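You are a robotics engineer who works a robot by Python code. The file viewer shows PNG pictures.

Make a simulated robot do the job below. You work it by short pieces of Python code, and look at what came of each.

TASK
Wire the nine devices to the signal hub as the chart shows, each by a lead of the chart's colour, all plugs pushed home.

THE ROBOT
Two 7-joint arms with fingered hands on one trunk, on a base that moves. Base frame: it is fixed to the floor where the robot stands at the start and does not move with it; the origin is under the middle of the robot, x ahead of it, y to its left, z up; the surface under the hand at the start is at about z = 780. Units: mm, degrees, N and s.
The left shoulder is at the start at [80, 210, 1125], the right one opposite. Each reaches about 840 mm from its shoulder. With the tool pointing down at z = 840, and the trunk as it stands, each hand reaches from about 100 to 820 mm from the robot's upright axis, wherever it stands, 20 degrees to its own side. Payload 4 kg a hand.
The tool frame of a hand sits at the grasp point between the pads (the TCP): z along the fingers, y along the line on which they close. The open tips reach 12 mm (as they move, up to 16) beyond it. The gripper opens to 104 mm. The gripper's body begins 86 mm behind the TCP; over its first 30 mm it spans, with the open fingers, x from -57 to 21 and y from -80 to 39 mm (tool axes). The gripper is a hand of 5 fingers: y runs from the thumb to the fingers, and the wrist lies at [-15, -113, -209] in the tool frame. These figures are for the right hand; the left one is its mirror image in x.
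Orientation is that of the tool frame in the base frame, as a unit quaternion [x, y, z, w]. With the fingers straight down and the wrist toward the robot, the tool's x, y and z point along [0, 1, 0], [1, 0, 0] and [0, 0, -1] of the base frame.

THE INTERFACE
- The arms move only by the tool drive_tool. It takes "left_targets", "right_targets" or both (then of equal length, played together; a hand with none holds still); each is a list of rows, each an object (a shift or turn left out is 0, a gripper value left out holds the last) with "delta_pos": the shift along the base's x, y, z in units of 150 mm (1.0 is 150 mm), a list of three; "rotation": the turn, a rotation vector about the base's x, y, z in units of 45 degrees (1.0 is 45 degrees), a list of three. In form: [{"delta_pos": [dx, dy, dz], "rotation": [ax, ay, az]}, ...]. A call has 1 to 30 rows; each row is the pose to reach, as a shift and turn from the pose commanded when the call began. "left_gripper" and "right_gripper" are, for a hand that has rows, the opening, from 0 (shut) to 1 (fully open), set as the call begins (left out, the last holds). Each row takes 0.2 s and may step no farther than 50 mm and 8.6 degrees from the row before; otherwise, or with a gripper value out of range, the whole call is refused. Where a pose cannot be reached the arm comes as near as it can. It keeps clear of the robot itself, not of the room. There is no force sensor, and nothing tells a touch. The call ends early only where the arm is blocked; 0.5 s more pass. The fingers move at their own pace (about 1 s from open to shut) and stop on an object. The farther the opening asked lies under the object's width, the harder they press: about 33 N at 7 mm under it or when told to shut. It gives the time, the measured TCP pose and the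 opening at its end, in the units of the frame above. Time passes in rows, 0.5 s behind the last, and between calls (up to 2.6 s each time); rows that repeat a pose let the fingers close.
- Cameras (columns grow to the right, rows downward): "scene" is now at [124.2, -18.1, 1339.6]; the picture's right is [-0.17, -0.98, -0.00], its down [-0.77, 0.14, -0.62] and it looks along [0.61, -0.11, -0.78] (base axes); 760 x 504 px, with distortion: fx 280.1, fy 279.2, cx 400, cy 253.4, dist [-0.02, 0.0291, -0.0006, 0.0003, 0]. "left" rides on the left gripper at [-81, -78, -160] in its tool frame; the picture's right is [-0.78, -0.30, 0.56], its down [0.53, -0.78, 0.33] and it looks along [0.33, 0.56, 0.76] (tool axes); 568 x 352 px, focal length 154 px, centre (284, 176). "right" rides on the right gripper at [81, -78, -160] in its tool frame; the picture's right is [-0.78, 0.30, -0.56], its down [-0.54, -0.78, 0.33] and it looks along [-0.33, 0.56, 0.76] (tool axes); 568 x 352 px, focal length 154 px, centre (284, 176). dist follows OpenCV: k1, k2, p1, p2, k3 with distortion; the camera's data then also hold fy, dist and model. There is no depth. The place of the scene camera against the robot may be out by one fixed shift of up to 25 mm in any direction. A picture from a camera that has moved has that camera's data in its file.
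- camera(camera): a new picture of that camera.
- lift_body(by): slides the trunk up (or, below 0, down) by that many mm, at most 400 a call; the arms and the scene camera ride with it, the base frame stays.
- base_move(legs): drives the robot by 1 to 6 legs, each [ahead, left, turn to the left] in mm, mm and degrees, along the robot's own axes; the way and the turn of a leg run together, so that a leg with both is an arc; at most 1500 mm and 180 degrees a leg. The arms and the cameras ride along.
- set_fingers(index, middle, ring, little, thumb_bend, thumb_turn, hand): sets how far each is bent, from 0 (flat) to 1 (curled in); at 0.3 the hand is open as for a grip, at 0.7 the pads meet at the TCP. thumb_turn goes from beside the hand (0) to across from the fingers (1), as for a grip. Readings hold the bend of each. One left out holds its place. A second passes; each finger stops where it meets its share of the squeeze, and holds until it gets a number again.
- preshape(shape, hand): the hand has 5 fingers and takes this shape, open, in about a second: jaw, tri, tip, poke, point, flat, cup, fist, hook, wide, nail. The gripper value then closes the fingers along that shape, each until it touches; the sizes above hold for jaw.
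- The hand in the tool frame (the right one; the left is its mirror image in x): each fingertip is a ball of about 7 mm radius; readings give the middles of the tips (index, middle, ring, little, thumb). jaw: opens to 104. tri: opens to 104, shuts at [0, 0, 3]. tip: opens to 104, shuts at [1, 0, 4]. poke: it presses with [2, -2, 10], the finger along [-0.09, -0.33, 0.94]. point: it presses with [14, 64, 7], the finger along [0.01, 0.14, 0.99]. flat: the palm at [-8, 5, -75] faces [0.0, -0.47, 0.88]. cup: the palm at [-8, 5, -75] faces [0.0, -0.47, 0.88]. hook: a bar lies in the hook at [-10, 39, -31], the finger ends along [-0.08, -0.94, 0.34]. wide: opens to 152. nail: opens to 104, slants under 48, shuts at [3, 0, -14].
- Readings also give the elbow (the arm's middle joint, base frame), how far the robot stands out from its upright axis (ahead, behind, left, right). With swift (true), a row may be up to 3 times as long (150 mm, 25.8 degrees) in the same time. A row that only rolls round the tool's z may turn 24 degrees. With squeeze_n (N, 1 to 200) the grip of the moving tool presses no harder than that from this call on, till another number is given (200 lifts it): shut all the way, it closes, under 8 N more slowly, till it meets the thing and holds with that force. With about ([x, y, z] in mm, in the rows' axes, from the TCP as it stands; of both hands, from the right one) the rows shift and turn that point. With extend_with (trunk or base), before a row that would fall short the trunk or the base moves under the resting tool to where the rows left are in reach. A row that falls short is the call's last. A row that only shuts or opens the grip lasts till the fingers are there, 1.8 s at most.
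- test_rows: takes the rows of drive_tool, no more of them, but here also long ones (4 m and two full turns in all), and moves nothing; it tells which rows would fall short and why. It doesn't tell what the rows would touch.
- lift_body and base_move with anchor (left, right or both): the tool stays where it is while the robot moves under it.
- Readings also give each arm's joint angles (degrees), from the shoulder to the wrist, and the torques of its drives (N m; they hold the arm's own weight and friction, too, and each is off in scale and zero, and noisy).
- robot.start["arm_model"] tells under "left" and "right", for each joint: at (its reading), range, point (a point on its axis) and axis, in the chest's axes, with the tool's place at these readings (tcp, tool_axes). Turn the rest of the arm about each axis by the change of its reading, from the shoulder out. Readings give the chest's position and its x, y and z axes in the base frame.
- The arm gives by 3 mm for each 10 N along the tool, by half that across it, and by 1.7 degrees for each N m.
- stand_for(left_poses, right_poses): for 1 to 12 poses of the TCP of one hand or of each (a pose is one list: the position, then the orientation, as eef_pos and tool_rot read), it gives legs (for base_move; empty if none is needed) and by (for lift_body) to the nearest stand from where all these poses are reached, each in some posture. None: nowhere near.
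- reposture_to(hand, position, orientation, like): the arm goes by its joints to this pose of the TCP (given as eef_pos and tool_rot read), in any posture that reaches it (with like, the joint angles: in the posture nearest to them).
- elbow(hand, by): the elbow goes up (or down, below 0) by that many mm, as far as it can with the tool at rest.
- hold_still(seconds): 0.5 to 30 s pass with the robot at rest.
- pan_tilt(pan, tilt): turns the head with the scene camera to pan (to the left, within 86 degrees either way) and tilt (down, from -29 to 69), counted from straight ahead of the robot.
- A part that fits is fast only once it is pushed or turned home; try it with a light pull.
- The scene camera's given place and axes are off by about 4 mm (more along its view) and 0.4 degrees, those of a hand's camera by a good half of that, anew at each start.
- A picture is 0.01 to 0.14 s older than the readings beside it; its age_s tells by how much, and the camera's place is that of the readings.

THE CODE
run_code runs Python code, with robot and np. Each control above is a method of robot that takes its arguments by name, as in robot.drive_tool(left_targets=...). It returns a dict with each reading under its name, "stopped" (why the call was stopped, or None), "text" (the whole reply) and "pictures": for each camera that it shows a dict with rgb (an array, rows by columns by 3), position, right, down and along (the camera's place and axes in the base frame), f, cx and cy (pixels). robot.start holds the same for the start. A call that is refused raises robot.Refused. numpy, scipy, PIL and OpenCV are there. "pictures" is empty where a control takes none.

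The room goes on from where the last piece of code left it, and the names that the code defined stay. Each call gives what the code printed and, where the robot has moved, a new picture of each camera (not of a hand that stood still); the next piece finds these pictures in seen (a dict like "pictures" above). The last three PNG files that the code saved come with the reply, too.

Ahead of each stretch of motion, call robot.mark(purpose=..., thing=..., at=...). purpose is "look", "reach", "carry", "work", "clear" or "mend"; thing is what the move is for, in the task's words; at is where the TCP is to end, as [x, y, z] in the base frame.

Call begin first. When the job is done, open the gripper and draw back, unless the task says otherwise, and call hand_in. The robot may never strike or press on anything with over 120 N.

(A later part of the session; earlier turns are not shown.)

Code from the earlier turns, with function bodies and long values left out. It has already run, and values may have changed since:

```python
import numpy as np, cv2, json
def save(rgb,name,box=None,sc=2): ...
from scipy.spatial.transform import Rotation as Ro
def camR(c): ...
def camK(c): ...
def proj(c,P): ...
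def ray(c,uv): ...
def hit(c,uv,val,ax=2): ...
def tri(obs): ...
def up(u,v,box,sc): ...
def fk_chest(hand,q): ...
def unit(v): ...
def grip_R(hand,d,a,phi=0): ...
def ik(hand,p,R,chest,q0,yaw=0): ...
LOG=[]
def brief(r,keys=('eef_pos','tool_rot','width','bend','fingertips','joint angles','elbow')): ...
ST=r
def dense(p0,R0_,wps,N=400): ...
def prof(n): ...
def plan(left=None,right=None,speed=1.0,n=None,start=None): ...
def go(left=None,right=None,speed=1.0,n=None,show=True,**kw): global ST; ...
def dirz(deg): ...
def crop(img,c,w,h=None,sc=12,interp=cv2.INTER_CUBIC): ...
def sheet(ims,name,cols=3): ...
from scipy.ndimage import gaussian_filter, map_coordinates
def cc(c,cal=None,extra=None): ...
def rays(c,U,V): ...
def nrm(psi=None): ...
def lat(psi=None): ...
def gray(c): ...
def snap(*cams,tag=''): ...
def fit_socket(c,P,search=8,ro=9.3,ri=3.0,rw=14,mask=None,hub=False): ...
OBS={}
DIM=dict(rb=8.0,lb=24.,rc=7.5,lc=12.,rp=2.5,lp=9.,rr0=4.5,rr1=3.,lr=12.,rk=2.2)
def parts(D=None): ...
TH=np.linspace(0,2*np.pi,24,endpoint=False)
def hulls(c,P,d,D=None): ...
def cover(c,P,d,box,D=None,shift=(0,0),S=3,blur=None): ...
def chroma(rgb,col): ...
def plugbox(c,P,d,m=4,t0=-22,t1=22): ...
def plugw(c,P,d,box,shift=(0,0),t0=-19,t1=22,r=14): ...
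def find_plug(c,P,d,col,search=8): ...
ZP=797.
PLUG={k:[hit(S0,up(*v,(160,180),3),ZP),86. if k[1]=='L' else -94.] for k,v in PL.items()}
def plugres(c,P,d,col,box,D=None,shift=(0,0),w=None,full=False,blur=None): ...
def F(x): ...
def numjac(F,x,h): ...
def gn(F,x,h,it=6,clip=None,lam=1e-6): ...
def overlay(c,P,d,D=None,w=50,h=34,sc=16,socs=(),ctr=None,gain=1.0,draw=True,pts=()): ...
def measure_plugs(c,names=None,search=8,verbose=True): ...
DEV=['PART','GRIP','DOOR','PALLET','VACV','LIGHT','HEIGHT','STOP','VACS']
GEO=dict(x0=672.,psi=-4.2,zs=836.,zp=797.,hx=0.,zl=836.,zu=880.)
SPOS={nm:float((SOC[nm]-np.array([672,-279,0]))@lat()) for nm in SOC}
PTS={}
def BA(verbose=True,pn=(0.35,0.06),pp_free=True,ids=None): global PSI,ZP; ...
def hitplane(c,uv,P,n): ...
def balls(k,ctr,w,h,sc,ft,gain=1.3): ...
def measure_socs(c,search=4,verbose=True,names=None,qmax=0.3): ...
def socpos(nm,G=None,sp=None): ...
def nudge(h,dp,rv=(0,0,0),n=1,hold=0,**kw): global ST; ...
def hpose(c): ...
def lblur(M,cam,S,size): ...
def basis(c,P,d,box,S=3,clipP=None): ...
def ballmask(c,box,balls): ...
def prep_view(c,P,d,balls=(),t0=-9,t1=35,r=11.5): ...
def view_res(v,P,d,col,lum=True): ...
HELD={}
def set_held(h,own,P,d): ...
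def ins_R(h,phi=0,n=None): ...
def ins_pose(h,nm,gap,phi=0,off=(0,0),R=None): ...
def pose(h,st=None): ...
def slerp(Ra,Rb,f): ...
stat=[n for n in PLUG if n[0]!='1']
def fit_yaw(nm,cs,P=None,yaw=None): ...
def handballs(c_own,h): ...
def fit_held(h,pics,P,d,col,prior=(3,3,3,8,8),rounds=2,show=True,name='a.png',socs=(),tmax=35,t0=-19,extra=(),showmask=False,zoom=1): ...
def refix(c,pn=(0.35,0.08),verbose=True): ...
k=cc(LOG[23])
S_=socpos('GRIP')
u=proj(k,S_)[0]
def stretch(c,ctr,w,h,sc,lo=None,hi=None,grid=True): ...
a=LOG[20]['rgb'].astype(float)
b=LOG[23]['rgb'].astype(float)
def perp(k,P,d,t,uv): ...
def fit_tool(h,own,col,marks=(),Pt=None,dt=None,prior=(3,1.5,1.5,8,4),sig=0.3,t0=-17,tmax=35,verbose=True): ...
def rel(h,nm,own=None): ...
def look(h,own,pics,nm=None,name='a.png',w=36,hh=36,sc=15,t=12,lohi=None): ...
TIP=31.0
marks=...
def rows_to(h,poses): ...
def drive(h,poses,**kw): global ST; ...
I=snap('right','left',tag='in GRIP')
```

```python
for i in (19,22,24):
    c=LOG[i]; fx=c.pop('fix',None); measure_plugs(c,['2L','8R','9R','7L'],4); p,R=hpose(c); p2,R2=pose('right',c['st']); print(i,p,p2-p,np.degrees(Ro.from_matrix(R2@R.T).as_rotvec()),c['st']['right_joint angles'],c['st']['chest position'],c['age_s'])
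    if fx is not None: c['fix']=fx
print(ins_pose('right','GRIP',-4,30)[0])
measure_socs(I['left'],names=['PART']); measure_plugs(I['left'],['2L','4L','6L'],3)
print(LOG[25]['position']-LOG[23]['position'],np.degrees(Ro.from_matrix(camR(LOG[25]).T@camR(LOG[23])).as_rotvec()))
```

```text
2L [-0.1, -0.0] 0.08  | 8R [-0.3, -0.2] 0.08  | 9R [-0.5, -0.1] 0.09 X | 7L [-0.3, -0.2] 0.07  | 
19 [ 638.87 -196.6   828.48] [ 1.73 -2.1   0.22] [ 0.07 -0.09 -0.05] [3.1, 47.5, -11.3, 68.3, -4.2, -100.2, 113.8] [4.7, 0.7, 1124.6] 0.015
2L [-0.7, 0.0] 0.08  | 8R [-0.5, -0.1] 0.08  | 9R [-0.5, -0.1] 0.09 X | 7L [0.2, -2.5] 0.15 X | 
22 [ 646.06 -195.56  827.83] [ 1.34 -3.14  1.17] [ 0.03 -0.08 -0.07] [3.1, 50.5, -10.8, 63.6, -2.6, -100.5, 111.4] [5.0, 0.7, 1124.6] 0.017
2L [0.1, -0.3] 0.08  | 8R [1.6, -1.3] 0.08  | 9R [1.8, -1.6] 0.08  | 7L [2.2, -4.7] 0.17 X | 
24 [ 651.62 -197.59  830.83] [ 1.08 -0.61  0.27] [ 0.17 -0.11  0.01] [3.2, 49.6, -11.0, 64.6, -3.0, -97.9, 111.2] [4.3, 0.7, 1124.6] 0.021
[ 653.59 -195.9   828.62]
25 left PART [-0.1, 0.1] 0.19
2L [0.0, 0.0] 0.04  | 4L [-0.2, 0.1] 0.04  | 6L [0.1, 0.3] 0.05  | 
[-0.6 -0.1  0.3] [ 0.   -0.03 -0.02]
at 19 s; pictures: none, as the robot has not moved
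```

```python
def jac(h,st):
    q=st[h+'_joint angles']; p,R,J=fk_chest(h,q); Rc=np.array(st['chest axes']).T
    return np.array([np.cross(a,p-o)/1000 for o,a in J])@Rc.T
def force(h,st,st0):
    Jv=jac(h,st); dt=np.array(st[h+'_joint torques'])-np.array(st0[h+'_joint torques']); w=1/np.array([.5,.6,.5,.4,.15,.12,.06])
    F=np.linalg.lstsq(Jv*w[:,None],dt*w,rcond=None)[0]; return np.array([F@nrm(),F@lat(),F[2]]),dt-Jv@F
for i in(16,19,22,24): print(LOG[i]['st']['right_joint torques'])
print(force('right',LOG[24]['st'],LOG[22]['st']),force('right',LOG[22]['st'],LOG[19]['st']))
print(jac('right',LOG[24]['st']))
def edges_overlay(c,box,sc):
    k=cc(c); im,(x0,y0)=crop(c['rgb'],((box[0]+box[2])//2,(box[1]+box[3])//2),box[2]-box[0],box[3]-box[1],sc,cv2.INTER_LANCZOS4); im=im.copy(); T=lambda uv:np.round(((uv-[x0,y0]+0.5)*sc-0.5)*16).astype(np.int32)
    for nm in DEV:
        S_=socpos(nm)
        if np.linalg.norm(S_-k['position'])>330: continue
        for sgn in(-1,1):
            pts=[S_+lat()*sgn*37+[0,0,-44.5],S_+lat()*sgn*37+[0,0,66],S_+lat()*sgn*37+[0,0,66]+nrm()*50]; cv2.polylines(im,[T(proj(k,pts))],False,(0,255,0),1,cv2.LINE_AA,4)
        for z in(-44.5,66): cv2.polylines(im,[T(proj(k,[S_+lat()*37+[0,0,z],S_-lat()*37+[0,0,z]]))],False,(0,255,0),1,cv2.LINE_AA,4)
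        cv2.polylines(im,[T(proj(k,S_+9.3*(np.outer(np.cos(TH),lat())+np.outer(np.sin(TH),[0,0,1.]))))],True,(0,255,255),1,cv2.LINE_AA,4)
    return im
sheet([edges_overlay(LOG[i],(150,60,310,290),4) for i in(19,22,24)],'a.png',3)
```

```text
[-0.19, 14.27, 0.65, 4.64, -0.75, -0.08, 0.02]
[-0.66, 13.35, 0.97, 5.24, -0.33, 0.21, -0.04]
[-0.98, 14.18, 1.14, 4.59, -0.21, 0.31, 0.0]
[-0.74, 14.85, 1.28, 5.22, -0.18, 1.05, 0.11]
(array([3.22, 0.38, 0.26]), array([ 0.29, -0.42,  0.09,  0.28,  0.07,  0.01,  0.02])) (array([ 0.73,  0.43, -0.46]), array([-0.11,  0.87,  0.22, -0.58,  0.04, -0.04,  0.03]))
[[ 0.01 -0.57  0.  ]
 [ 0.29 -0.02  0.57]
 [ 0.02 -0.15  0.03]
 [ 0.08  0.06  0.35]
 [-0.02  0.24 -0.02]
 [ 0.22  0.03  0.09]
 [ 0.03 -0.02  0.01]]
at 19 s; pictures: a.png
```

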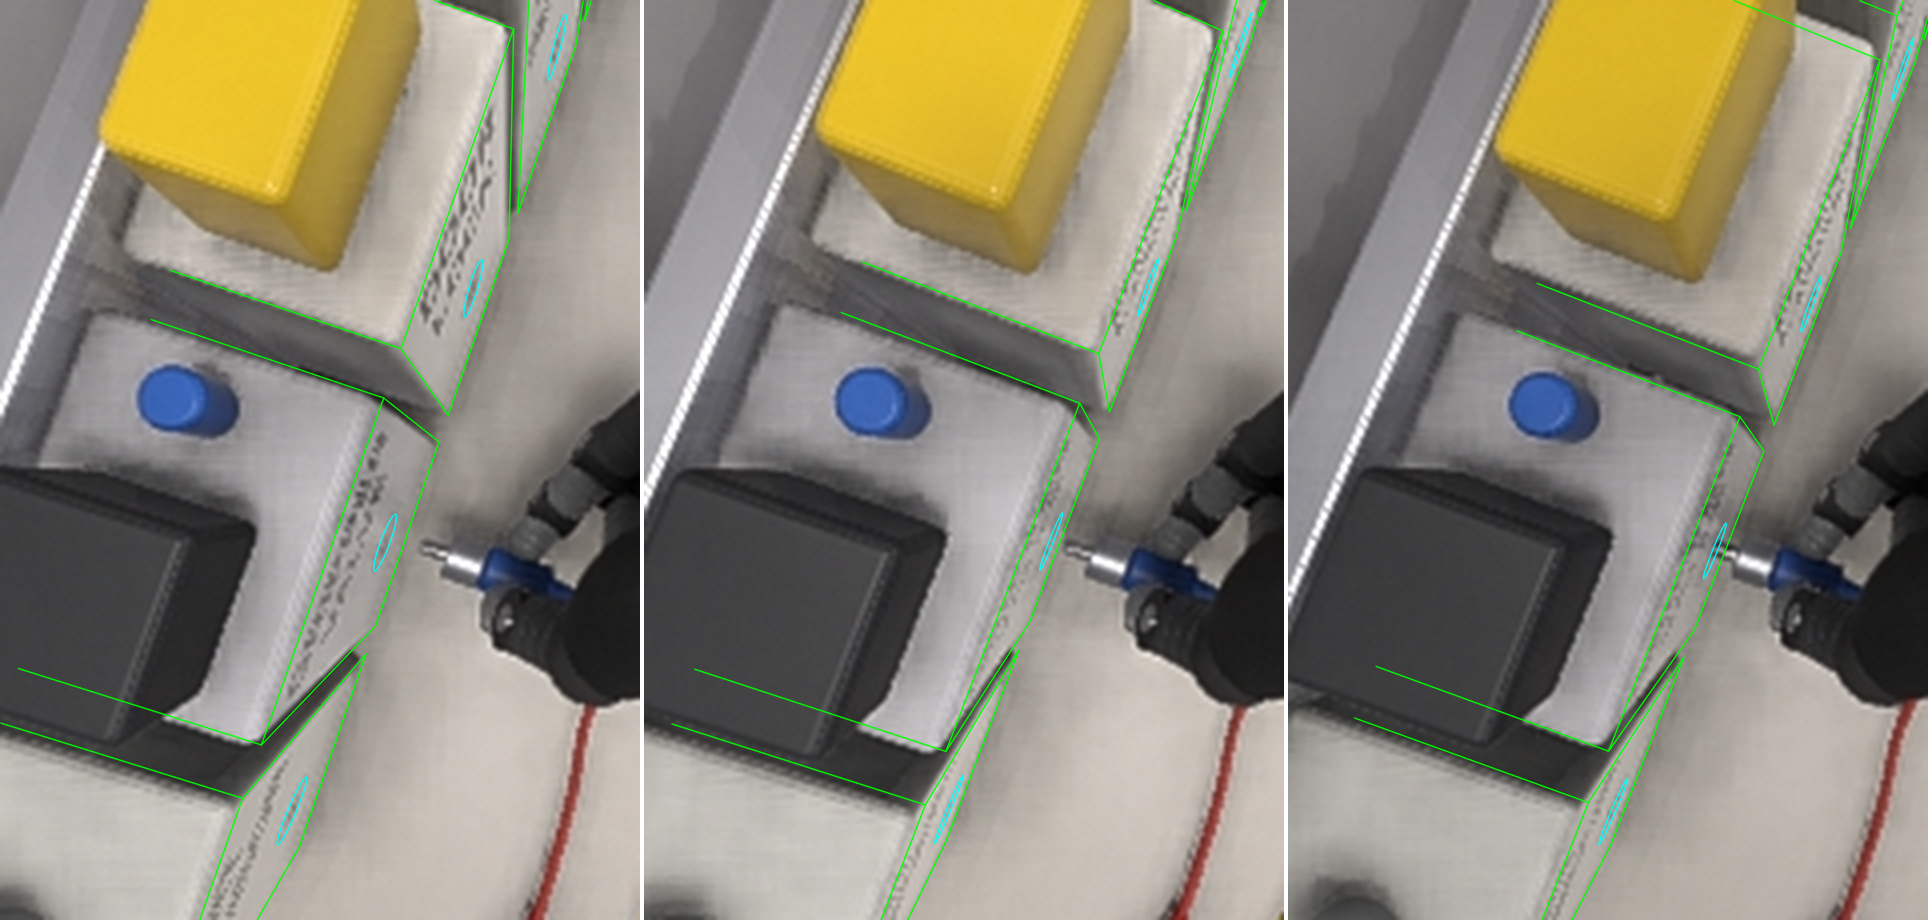

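```python
FREE=LOG[22]['st']
r=nudge('right',nrm()*8,n=4); print('force',force('right',r,FREE)[0],r['right_fingertips'][0],r['right_fingertips'][4])
I=snap('right','left',tag='in GRIP')
Hn=fit_tool('right',I['right'],'b',tmax=20)
look('right',I['right'],[I['right'],I['left']],'GRIP',w=44,hh=40,sc=14,t=8)
```

```text
right t 19.8 None p [ 659.  -200.1  831.5] moved [ 7.38 -2.51  0.67] [ 0.24  0.32 -0.22] w 8.9 tq [-1.47, 17.69, 1.05, 5.69, 0.04, 2.91, 0.25]
force [11.4   2.59  0.15] [0.6, 10.9, 4.2] [-2.0, -10.3, 2.1]
dx [-2.14  1.29  1.25 -0.3   2.64] P [-0.31  0.04  4.58] d [90.88 -2.5  41.65] tip [27.86 -0.74 17.49] marks []
at 20 s; pictures: scene, right, a.png
```

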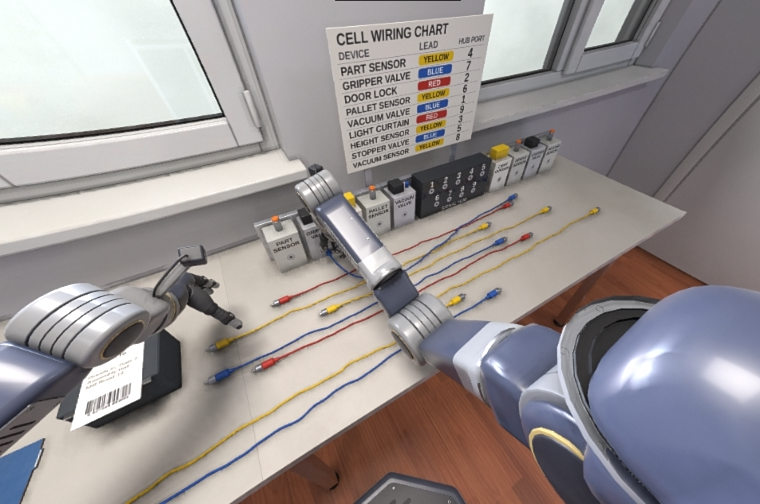

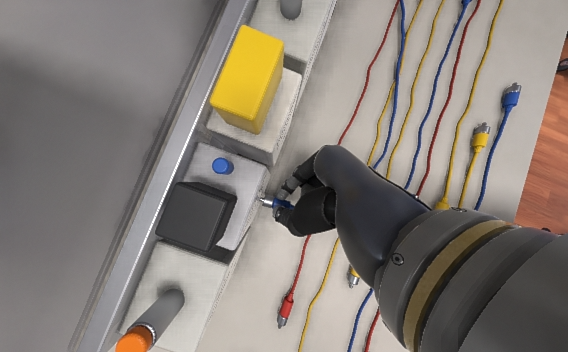

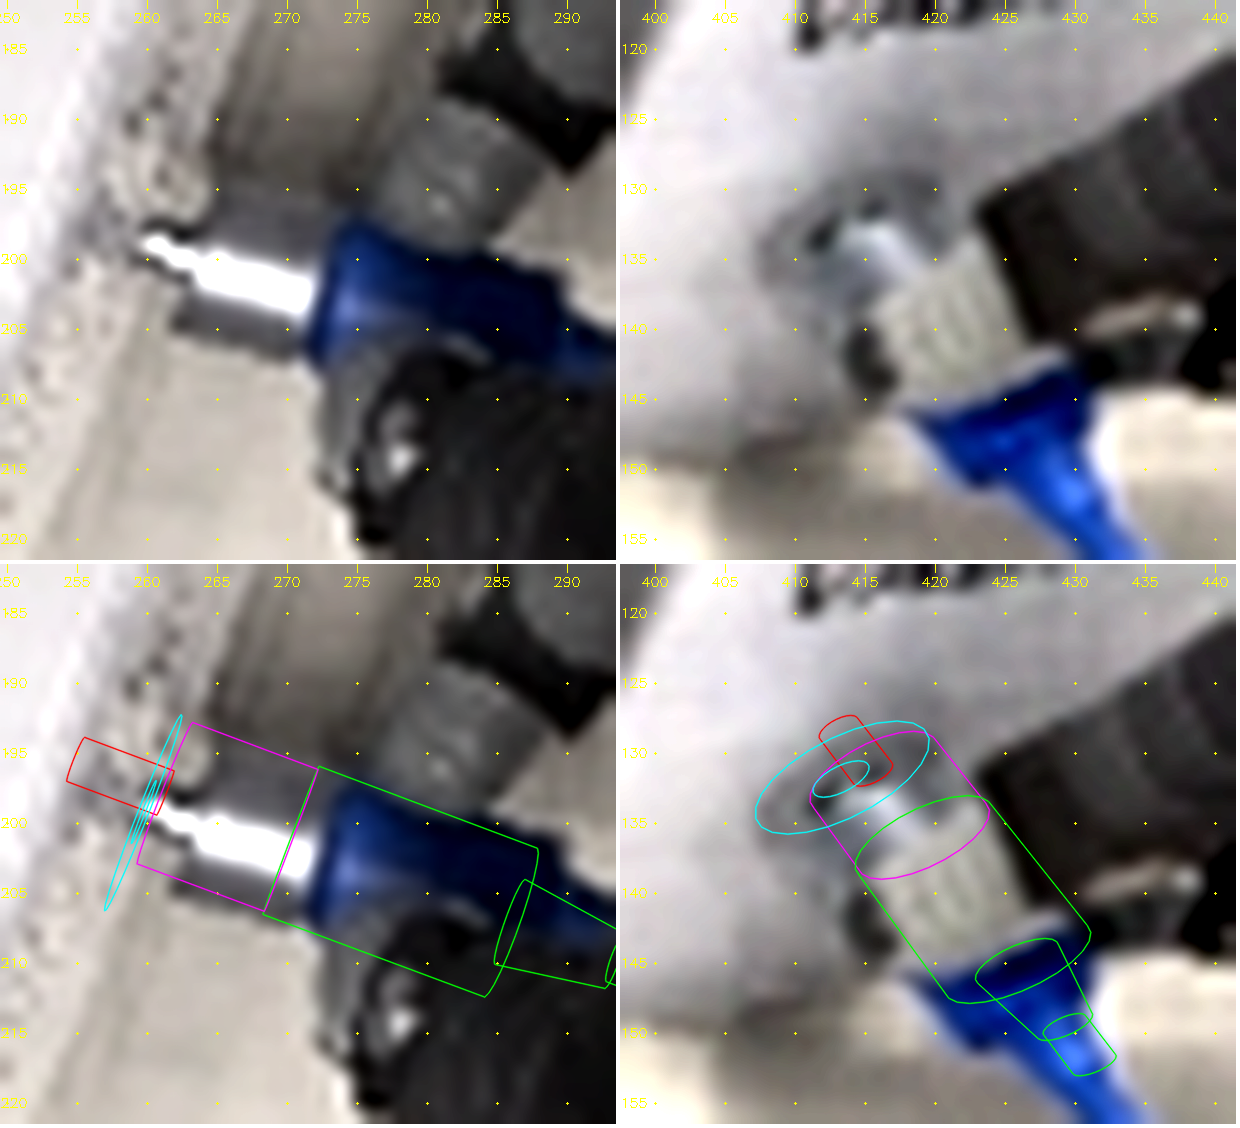

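```python
r=nudge('right',nrm()*6,n=4,right_gripper=0.0,squeeze_n=33); print('force',force('right',r,FREE)[0],r['right_fingertips'][0],r['right_fingertips'][4])
I=snap('right','left',tag='in GRIP')
Hn=fit_tool('right',I['right'],'b',tmax=20)
look('right',I['right'],[I['right'],I['left']],'GRIP',w=44,hh=40,sc=14,t=8)
```

```text
right t 21.8 None p [ 667.8 -201.5  831. ] moved [11.14 -2.97  0.86] [-0.11 -0.59  0.04] w 0.1 tq [-1.82, 13.49, 0.5, 4.91, 0.28, 0.22, 0.03]
force [-0.58  1.71 -0.14] [3.5, -10.2, -3.0] [-5.9, 7.5, -2.4]
dx [-2.25 -0.92  0.83  6.27  0.72] P [-0.29 -2.16  4.12] d [91.88  8.95 38.44] tip [28.19  0.61 16.04] marks []
at 22 s; pictures: scene, right, a.png
```

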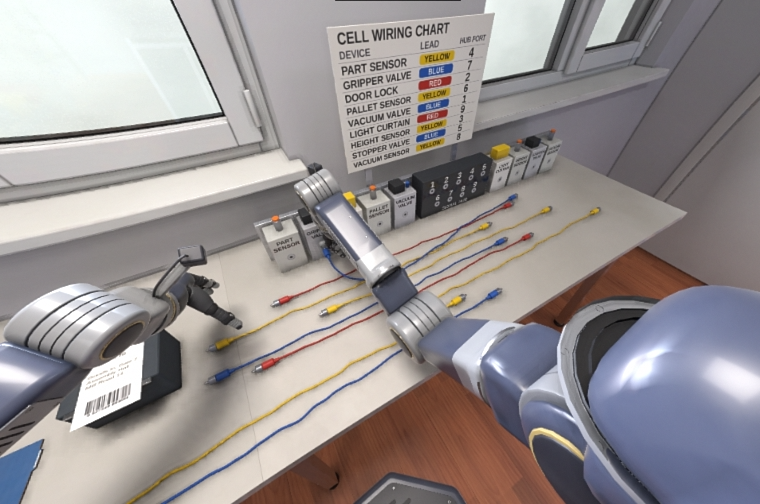

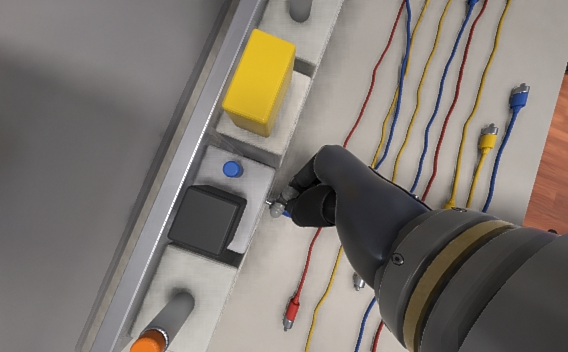

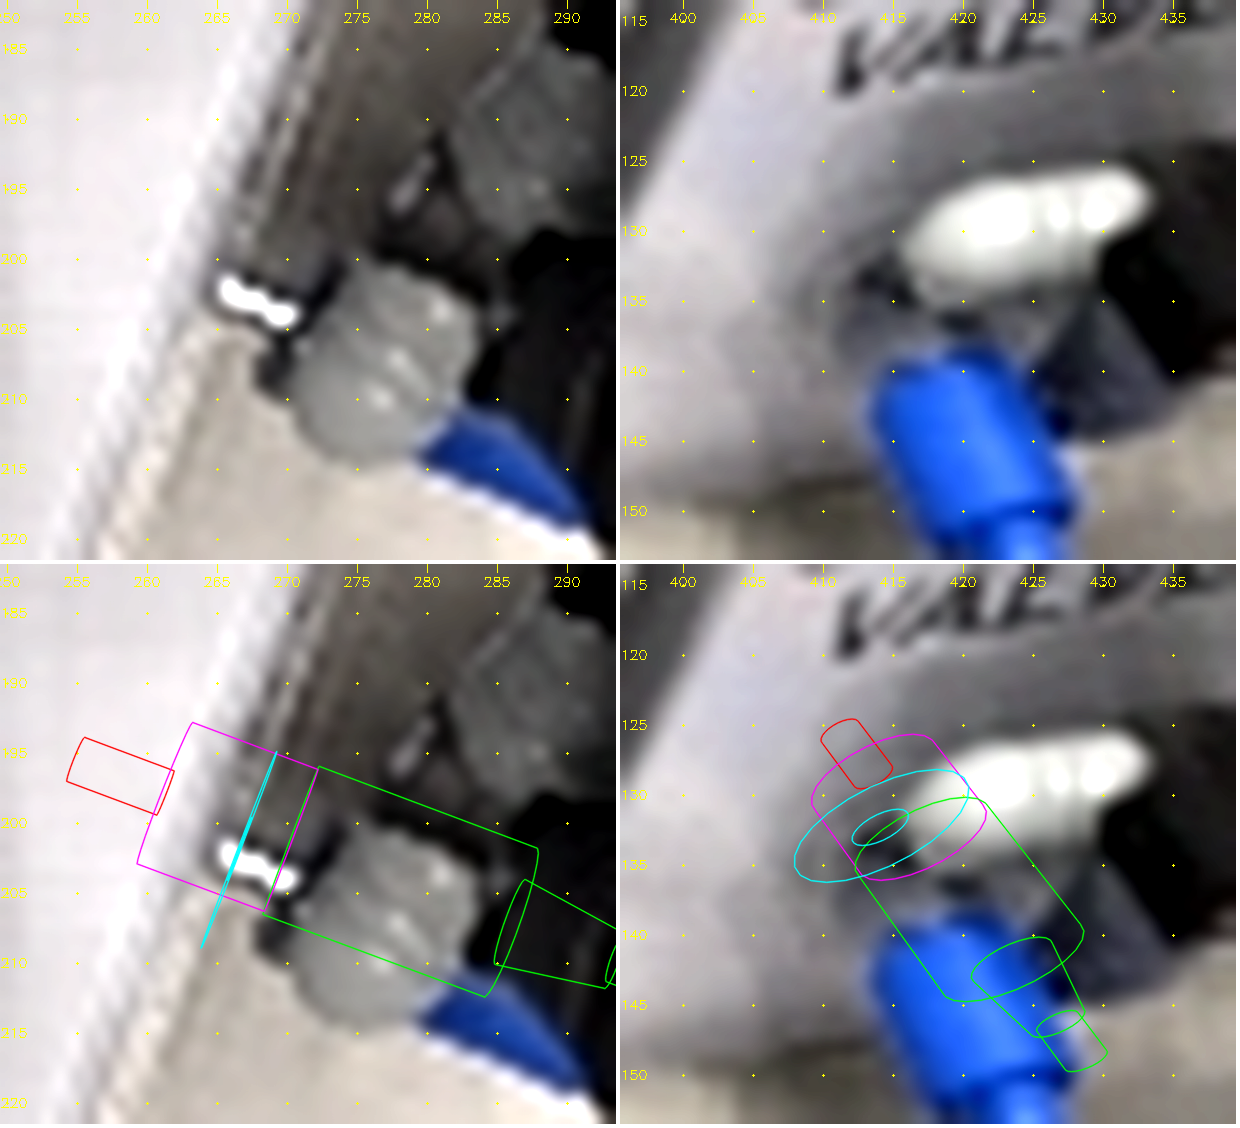

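```python
I.update(snap('scene',tag='slip GRIP'))
u=proj(cc(I['left']),socpos('GRIP'))[0]; us=proj(cc(I['scene']),socpos('GRIP'))[0]
sheet([stretch(I['left'],u+[22,20],90,90,7,20,220),stretch(I['scene'],us+[8,12],52,52,12,20,220),stretch(I['right'],(278,205),45,45,14,10,200)],'a.png',3)
sheet([stretch(LOG[i],u+[3,3],22,22,22,40,170) for i in(23,25,27,29)],'b.png',4)
print(ST['right_bend'],ST['right_fingertips'])
```

```text
[0.75, 0.94, 0.96, 0.97, 0.72, 1.0] [[3.5, -10.2, -3.0], [-7.5, -3.0, -49.4], [-25.1, -6.8, -57.2], [-36.2, -7.8, -62.5], [-5.9, 7.5, -2.4]]
at 22 s; pictures: a.png, b.png
```

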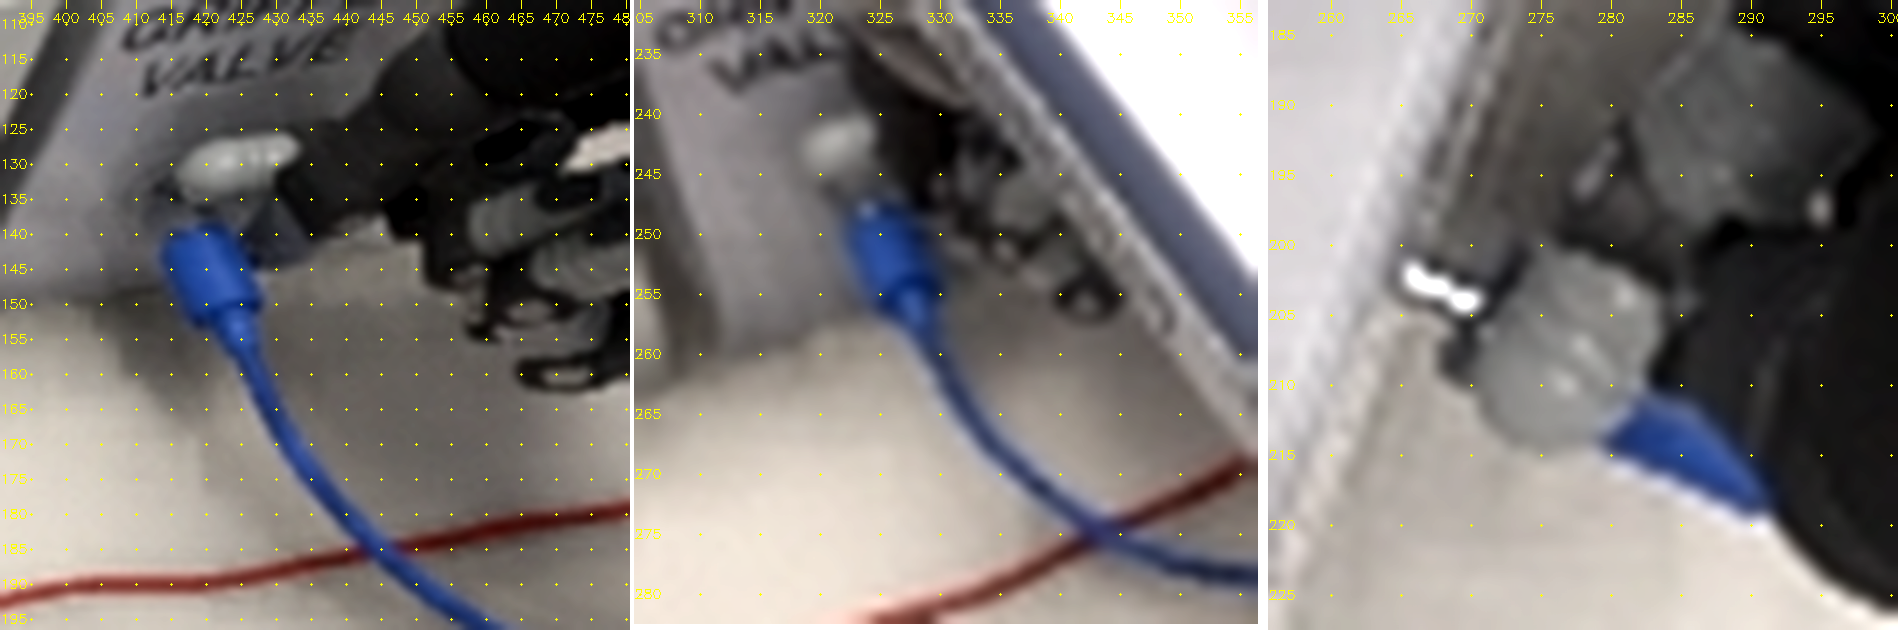

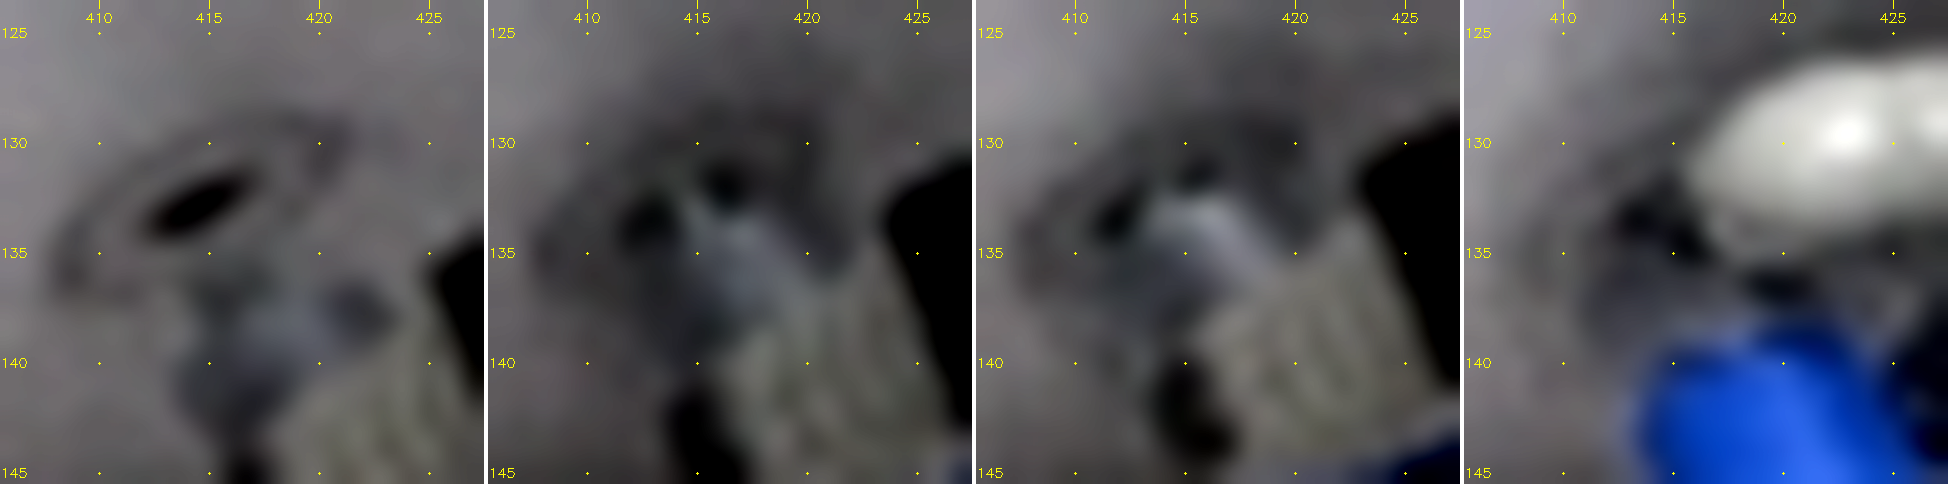

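```python
measure_socs(I['left'],names=['PART']); measure_plugs(I['left'],['2L','4L','6L'],3); refix(I['left'],pn=(1,0.1))
measure_socs(I['scene'],verbose=False); measure_plugs(I['scene'],stat,3,verbose=False); refix(I['scene'],pn=(1,0.1))
def fit_free(pics,P,d,col,balls=(),prior=(5,5,5,15,15),t0=-20,t1=16,tipat=None,tipsig=0.4):
    P0_=np.array(P,float); d0=unit(d); a=unit(np.cross([0,0,1.],d0)); b=np.cross(d0,a); x=np.zeros(5)
    un=lambda x:(P0_+d0*x[0]+a*x[1]+b*x[2],unit(d0+a*np.tan(np.radians(x[3]))+b*np.tan(np.radians(x[4]))))
    for rd in range(3):
        P,d=un(x); Vs=[v for v in(prep_view(cc(c),P,d,balls,t0=t0,t1=t1) for c in pics) if v is not None and v['w'].sum()>25]
        def F(x):
            P,d=un(x); o=[view_res(v,P,d,col,lum=False)*0.4 for v in Vs]+[x/np.array(prior)]
            if tipat is not None:
                e=P+d*((tipat-P)@nrm()/(d@nrm()))-tipat; o.append(np.array([e@lat(),e[2]])/tipsig)
            return np.concatenate(o)
        x,f,C=gn(F,x,np.array([.15,.15,.15,.5,.5]),it=6,clip=np.array([2,2,2,6,6]))
    P,d=un(x); return P,d
def relP(P,d,nm):
    S_=socpos(nm); e=P+TIP*d-S_; q=P-S_; print(nm,'tip along,left,up',np.array([e@nrm(),e@lat(),e[2]]),'body',np.array([q@nrm(),q@lat(),q[2]]),'yaw %.1f pitch %.1f'%(np.degrees(np.arcsin(d@lat())),np.degrees(np.arcsin(d[2]))))
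S_=socpos('GRIP'); d0=unit(nrm()+[0,0,0.25])
for ta in(None,S_):
    Pq,dq=fit_free([I['left'],I['scene']],S_-29*d0,d0,'b',tipat=ta); relP(Pq,dq,'GRIP')
sheet([overlay(cc(I[c]),Pq,dq,w=w,h=w,sc=sc,gain=1.3,socs=[S_]) for c,w,sc in(('left',44,14),('scene',28,22),('right',44,14))],'a.png',3)
```

```text
29 left PART [-0.8, -1.6] 0.19
2L [0.1, 0.6] 0.04  | 4L [0.0, 0.9] 0.04  | 6L [-0.1, 0.8] 0.05  | 
refix left 4 [ 0.04 -0.79  0.2  -0.    0.02  0.08] 0.27
refix scene 28 [ 0.15  0.1   0.01 -0.01  0.01 -0.02] 0.36
GRIP tip along,left,up [2.55 0.47 1.61] body [-28.06   2.03  -3.05] yaw -2.9 pitch 8.6
GRIP tip along,left,up [ 2.66 -0.17  0.61] body [-28.04   1.96  -3.17] yaw -3.9 pitch 7.0
at 22 s; pictures: a.png
```

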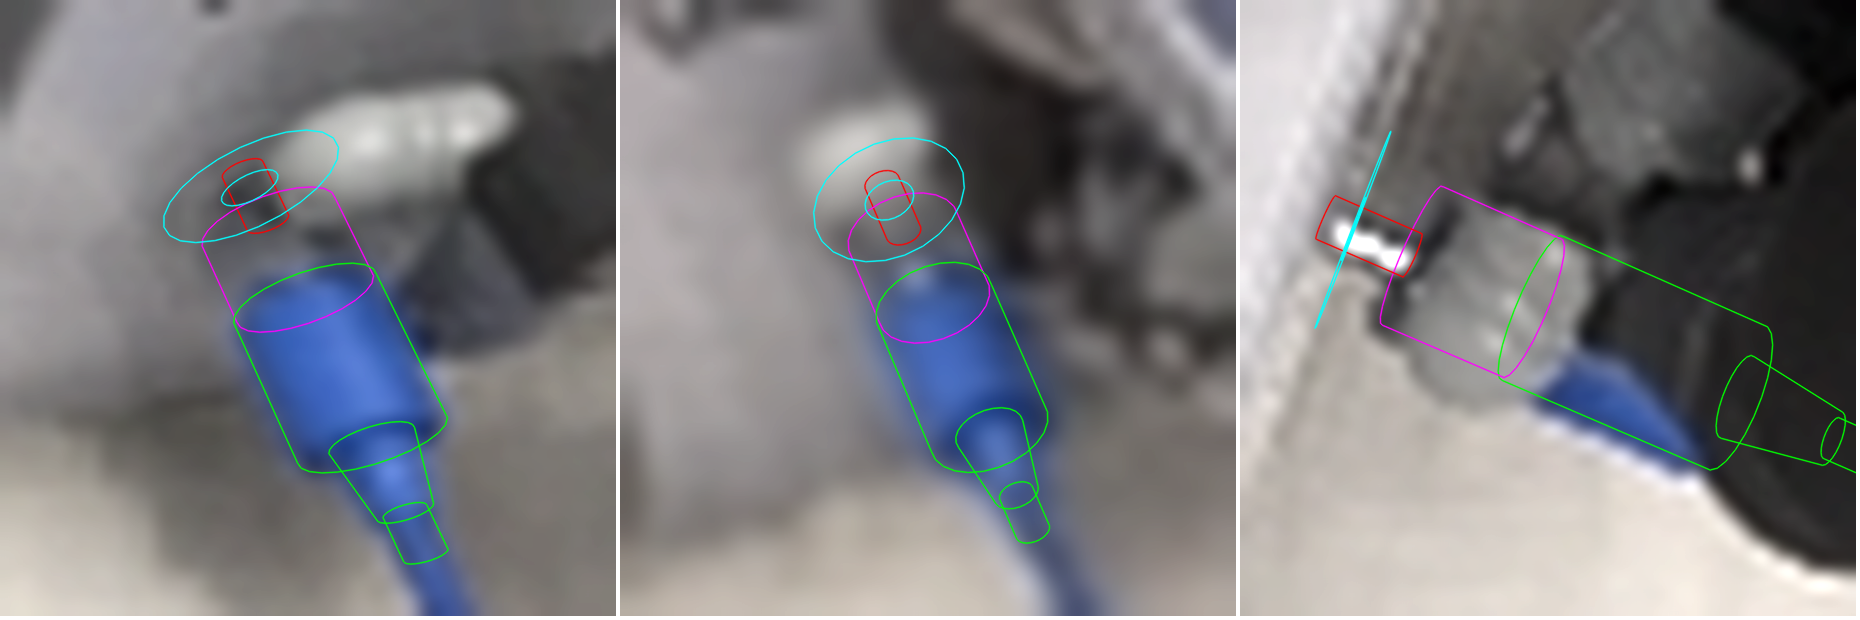

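```python
for i in (20,23,25,27,29):
    c=LOG[i]; print(i,c['position']-LOG[20]['position'],np.degrees(Ro.from_matrix(camR(c).T@camR(LOG[20])).as_rotvec()),c['st']['left_eef_pos'],c['st']['chest position'])
BX=dict(hw=37.,top=66.,r=2.0,hhw=145.,htop=95.,depth=58.)
def boxes(B=None):
    B=B or BX; zt=ZP-7; out=[]
    for nm in DEV: out.append((socpos(nm)*[1,1,0],B['hw'],zt,GEO['zs']+B['top']))
    out.append((socpos('P3')*[1,1,0],B['hhw'],zt,GEO['zs']+B['htop'])); return out
def edge_pts(o,B=None):
    """points, tangents, kinds of the rounded box edges as seen from o"""
    B=B or BX; n,e,z=nrm(),lat(),np.array([0,0,1.]); r=B['r']; Ps=[];Ts=[];Ks=[];Bi=[]
    for bi,(c0,hw,z0,z1) in enumerate(boxes(B)):
        E=[]; hw0=BX['hw'] if bi<9 else BX['hhw']; z10=GEO['zs']+(BX['top'] if bi<9 else BX['htop'])
        for sg in(-1,1):
            E.append(([c0+e*sg*hw+z*z1+n*t for t in np.arange(6,52,5.)],n,e*sg,z)); E.append(([c0+e*sg*hw+z*t for t in np.arange(z0+8,z10-5,7.)],z,e*sg,-n))
        E.append(([c0+e*t+z*z1 for t in np.arange(-hw0+6,hw0-5,7.)],e,z,-n)); E.append(([c0+e*t+z*z0 for t in np.arange(-hw0+6,hw0-5,7.)],e,-z,-n))
        for pts,t,n1,n2 in E:
            A_=np.array(pts)-r*(n1+n2); v=o-A_; f1=v@n1>0; f2=v@n2>0; m=np.cross(v,t); m/=np.linalg.norm(m,axis=1)[:,None]; m*=np.sign(m@(n1+n2))[:,None]
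            m[f1&f2]=unit(n1+n2); Ps.append(A_+r*m); Ts.append(np.tile(t,(len(A_),1))); Ks.append(np.where(f1&f2,1,np.where(f1|f2,0,-1))+(10 if n1[2]<-0.5 else 0)*((f1|f2))); Bi.append(np.full(len(A_),bi))
    return np.concatenate(Ps),np.concatenate(Ts),np.concatenate(Ks),np.concatenate(Bi)
HM={}
m=np.zeros((352,568),np.uint8); cv2.fillPoly(m,[np.array([(250,188),(268,186),(312,139),(348,139),(442,200),(568,220),(568,352),(381,352),(368,287),(333,244),(290,252),(262,262),(250,250)])],1); HM['right']=m>0; HM['left']=HM['right'][:,::-1]
def blocked(c,P):
    o=c['position']; n,e=nrm(),lat(); Rb=np.array([n,e,[0,0,1.]]); bl=np.zeros(len(P),bool); D=(P-o)@Rb.T; L=np.linalg.norm(D,axis=1)
    bs=[(c0,np.array([0,-hw,z0])+1.2,np.array([BX['depth'],hw,z1])-1.2) for c0,hw,z0,z1 in boxes()]
    for nm in DEV:
        w=11 if nm in('PART','PALLET','HEIGHT','VACS') else 30; bs.append((socpos(nm)*[1,1,0],np.array([11 if w>20 else 19,-w,GEO['zs']+60]),np.array([46,w,GEO['zs']+66+42])))
    for c0,lo,hi in bs:
        O=(o-c0)@Rb.T; t1=(lo-O)/(D+1e-9); t2=(hi-O)/(D+1e-9); a=np.minimum(t1,t2).max(1); b=np.maximum(t1,t2).min(1); bl|=(a<b)&(a<1-1.0/L)&(b>0)
    st=c['st']; Dn=(P-o)/L[:,None]
    for h in('left','right'):
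        if h==c['cam']: continue
        p,R=pose(h,st); sg=1 if h=='right' else -1; wr=p+R@[-15*sg,-113,-209]; el=np.array(st[h+'_elbow']); pm=p+R@[-15*sg,0,-65]
        for a,b,rr in((p,pm,38),(pm,wr,62),(wr,el,58),(p+R@[81*sg,-78,-160],wr,35)):
            for t in np.linspace(0,1,7):
                v=a+(b-a)*t-o; bl|=(np.linalg.norm(np.cross(Dn,v),axis=1)<rr)&(Dn@v<L+rr)&(Dn@v>0)
    return bl
def edge_meas(c,rng=3.0,maxd=420):
    k=cc(c); P,T,K,Bi=edge_pts(k['position']); idx=np.arange(len(P)); dist=np.linalg.norm(P-k['position'],axis=1)
    ok=(K>=0)&((P-k['position'])@camR(k)[2]>25)&(dist<(maxd if c['cam']!='scene' else 1200)); idx=idx[ok]; uv=proj(k,P[idx]); H,W=c['rgb'].shape[:2]
    ok=(uv[:,0]>6)&(uv[:,0]<W-7)&(uv[:,1]>6)&(uv[:,1]<H-7); idx,uv=idx[ok],uv[ok]
    ok=~blocked(k,P[idx])
    if c['cam'] in HM: ok&=~HM[c['cam']][uv[:,1].astype(int),uv[:,0].astype(int)]
    idx,uv=idx[ok],uv[ok]
    if len(idx)==0: return None
    t=proj(k,P[idx]+T[idx]*0.5)-uv; t/=np.linalg.norm(t,axis=1)[:,None]; N=np.c_[-t[:,1],t[:,0]]; G=np.log(gray(c)+25); sv=np.arange(-rng-1,rng+1.01,0.25)
    pr=np.mean([map_coordinates(G,[(uv[:,1,None]+N[:,1,None]*sv+t[:,1,None]*a),(uv[:,0,None]+N[:,0,None]*sv+t[:,0,None]*a)],order=1) for a in(-1.5,-.75,0,.75,1.5)],0)
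    g=np.abs(np.gradient(gaussian_filter(pr,(0,1.6)),0.25,axis=1)); j=(g*np.exp(-(sv/(rng*1.5))**2))[:,4:-4].argmax(1)+4; ar=np.arange(len(j))
    a,b,cN=g[ar,j-1],g[ar,j],g[ar,j+1]; off=sv[j]+0.25*np.clip((a-cN)/(2*(a-2*b+cN)-1e-9),-1,1); ok=(b>0.05)&(np.abs(off)<rng-0.3)
    sig=np.where(K[idx]==0,0.5,np.where(K[idx]==1,1.0,1.2))*np.clip(0.12/b,1,3)
    return dict(idx=idx[ok],uv=(uv+N*off[:,None])[ok],N=N[ok],sig=sig[ok],K=K[idx][ok],off=off[ok])
def edge_res(k,em,B=None,P=None):
    P=edge_pts(k['position'],B)[0] if P is None else P; r=((proj(k,P[em['idx']])-em['uv'])*em['N']).sum(1)/em['sig']; return r/(1+(r/1.0)**2)**0.35*0.6
def locate(c,pn=(1.2,0.12),verbose=True,edges=True,rngs=(3.5,2.0)):
    ob=[(k[1],v) for k,v in OBS.items() if k[0]==c['id']]
    X=[socpos(n) if n in SPOS else (PLUG[n][0] if n in PLUG else PTS[n]) for n,_ in ob]; uv=np.array([v[0] for _,v in ob]); sg=np.array([v[1] for _,v in ob])[:,None] if ob else None
    x=np.array(c.get('fix',np.zeros(6))); em=None
    for rg in rngs:
        em=edge_meas(c,rg) if edges else None; P=edge_pts(cc(c)['position'])[0]
        def F(x):
            k=cc(c,None,x); o=[x/np.repeat(pn,3)]
            if ob: r=(proj(k,X)-uv)/sg; m=np.linalg.norm(r,axis=1)[:,None]; o.append((r/(1+(m/2)**2)**0.3).ravel())
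            if em is not None and len(em['idx']): o.append(edge_res(k,em,P=P))
            return np.concatenate(o)
        x,f,C=gn(F,x,np.array([.01]*3+[.002]*3),it=10); c['fix']=x
    c['em']=em; c['C']=C
    if verbose: print('locate',c['id'],c['cam'],'pts',len(ob),'edges',0 if em is None else len(em['idx']),'fix',x,'sd',np.sqrt(np.diag(C))[:3],'rms',f[6:].std().round(2) if len(f)>6 else None)
use=[1,2,3,4,5,7,12,16,19,20,22,23,24,25,26,28]
for i in use: locate(LOG[i])
ks=['hw','top','r','hhw','htop']
def F(x):
    B=dict(BX); B.update(zip(ks,x)); return np.concatenate([edge_res(cc(LOG[i]),LOG[i]['em'],B) for i in use]+[[(x[2]-2)/0.5]])
x,f,C=gn(F,[BX[k] for k in ks],np.array(0.02),it=8); print(x,np.sqrt(np.diag(C)),f.std())
def show_edges(c,box,sc):
    im=edges_overlay(c,box,sc) if False else crop(c['rgb'],((box[0]+box[2])//2,(box[1]+box[3])//2),box[2]-box[0],box[3]-box[1],sc)[0].copy(); k=cc(c); em=c['em']; P=edge_pts(k['position'])[0][em['idx']]
    for u,v,K in zip(proj(k,P),em['uv'],em['K']):
        cv2.circle(im,tuple(int(a) for a in (u-box[:2]+.5)*sc),2,(0,255,0) if K==0 else (0,160,255),-1); cv2.circle(im,tuple(int(a) for a in (v-box[:2]+.5)*sc),1,(255,0,0),-1)
    return im
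sheet([show_edges(LOG[7],(20,0,568,230),3)],'a.png',1); sheet([show_edges(LOG[i],(140,0,320,340),3) for i in(19,24,28)],'b.png',3)
```

```text
20 [0. 0. 0.] [0. 0. 0.] [572.3, 44.0, 888.6] [4.7, 0.7, 1124.6]
23 [ 0.2  0.1 -0.2] [-0.  0.  0.] [572.5, 44.1, 888.4] [5.0, 0.7, 1124.6]
25 [-0.4  0.   0.1] [ 0.   -0.03 -0.02] [572.0, 44.0, 888.8] [4.3, 0.7, 1124.6]
27 [-0.9 -0.4 -1.1] [ 0.01  0.04 -0.09] [571.4, 44.8, 890.1] [0.7, -0.7, 1124.4]
29 [ 1.   0.6 -0.6] [-0.01  0.15 -0.14] [572.3, 44.1, 888.8] [3.3, -0.2, 1124.5]
locate 1 right pts 17 edges 0 fix [ 0.1   0.39 -0.07  0.03 -0.    0.05] sd [0.51 0.62 0.28] rms 0.32
locate 2 left pts 13 edges 0 fix [-0.36 -0.01  0.49 -0.01  0.    0.07] sd [0.7  0.71 0.48] rms 0.53
locate 3 scene pts 32 edges 362 fix [-0.21  0.28  0.23 -0.02 -0.01 -0.  ] sd [0.49 0.63 0.25] rms 0.27
locate 4 right pts 5 edges 198 fix [-0.39 -0.38  0.81 -0.08  0.1  -0.03] sd [0.42 0.53 0.43] rms 0.31
locate 5 left pts 8 edges 84 fix [ 0.09  0.34 -0.25  0.04 -0.05  0.  ] sd [0.43 0.56 0.51] rms 0.31
locate 7 right pts 6 edges 171 fix [ 0.38  0.23 -0.34 -0.04  0.09  0.03] sd [0.25 0.34 0.12] rms 0.33
locate 12 right pts 4 edges 173 fix [ 0.77  0.43 -0.09 -0.02  0.05  0.01] sd [0.3  0.34 0.16] rms 0.31
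locate 16 right pts 8 edges 242 fix [ 0.55 -0.6   1.14  0.08  0.05  0.02] sd [0.42 0.27 0.5 ] rms 0.31
locate 19 right pts 3 edges 204 fix [ 0.93 -0.38  0.17  0.05  0.02 -0.09] sd [0.29 0.29 0.36] rms 0.26
locate 20 left pts 5 edges 102 fix [-0.   -0.5   0.89  0.01  0.01 -0.  ] sd [0.47 0.59 0.4 ] rms 0.31
locate 22 right pts 2 edges 210 fix [ 1.89 -0.73  0.41  0.08  0.04 -0.06] sd [0.3  0.31 0.39] rms 0.3
locate 23 left pts 4 edges 93 fix [-0.05 -0.41  0.93  0.01  0.01  0.  ] sd [0.5  0.59 0.42] rms 0.3
locate 24 right pts 3 edges 214 fix [ 0.68  0.76  1.46  0.1   0.1  -0.05] sd [0.29 0.31 0.39] rms 0.32
locate 25 left pts 4 edges 92 fix [-0.09 -0.5   0.94  0.01  0.    0.01] sd [0.51 0.59 0.43] rms 0.31
locate 26 right pts 0 edges 202 fix [ 0.66  0.26  1.03 -0.03 -0.01  0.13] sd [0.35 0.36 0.77] rms 0.26
locate 28 right pts 0 edges 165 fix [ 0.56 -0.3   1.07  0.01 -0.06  0.05] sd [0.4  0.36 0.75] rms 0.33
Traceback (most recent call last):
  File "code14", line 21, in gn
    f,J=numjac(F,x,h); H=J.T@J; st=-np.linalg.solve(H+lam*np.diag(np.diag(H))+1e-9*np.eye(len(x)),J.T@f)
        ~~~~~~^^^^^^^
  File "code14", line 17, in numjac
    f0=F(x); h=np.broadcast_to(h,x.shape); return f0,np.array([(F(x+np.eye(len(x))[i]*h[i])-f0)/h[i] for i in range(len(x))]).T
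  File "code40", line 71, in F
    B=dict(BX); B.update(zip(ks,x)); return np.concatenate([edge_res(cc(LOG[i]),LOG[i]['em'],B) for i in use]+[[(x[2]-2)/0.5]])
                                                            ~~~~~~~~^^^^^^^^^^^^^^^^^^^^^^^^^^^
  File "code40", line 52, in edge_res
    P=edge_pts(k['position'],B)[0] if P is None else P; r=((proj(k,P[em['idx']])-em['uv'])*em['N']).sum(1)/em['sig']; return r/(1+(r/1.0)**2)**0.35*0.6
                                                                     ~~^^^^^^^
TypeError: 'NoneType' object is not subscriptable
at 22 s; pictures: none, as the robot has not moved
```

```python
use=[i for i in use if LOG[i]['em'] is not None]
x,f,C=gn(F,[BX[k] for k in ks],np.array(0.02),it=8); print(x,np.sqrt(np.diag(C)),f.std())
def show_edges(c,box,sc):
    im=crop(c['rgb'],((box[0]+box[2])//2,(box[1]+box[3])//2),box[2]-box[0],box[3]-box[1],sc)[0].copy(); k=cc(c); em=c['em']; P=edge_pts(k['position'])[0][em['idx']]
    for u,v,K in zip(proj(k,P),em['uv'],em['K']):
        cv2.circle(im,tuple(int(a) for a in (u-box[:2]+.5)*sc),2,(0,255,0) if K==0 else (0,160,255),-1); cv2.circle(im,tuple(int(a) for a in (v-box[:2]+.5)*sc),1,(255,0,0),-1)
    return im
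sheet([show_edges(LOG[7],(20,0,568,230),3)],'a.png',1); sheet([show_edges(LOG[i],(140,0,320,340),3) for i in(19,24,28)],'b.png',3)
```

```text
[ 36.96  67.66   2.17 142.71  93.9 ] [0.08 0.17 0.19 1.4  0.72] 0.25614566798860966
at 22 s; pictures: a.png, b.png
```

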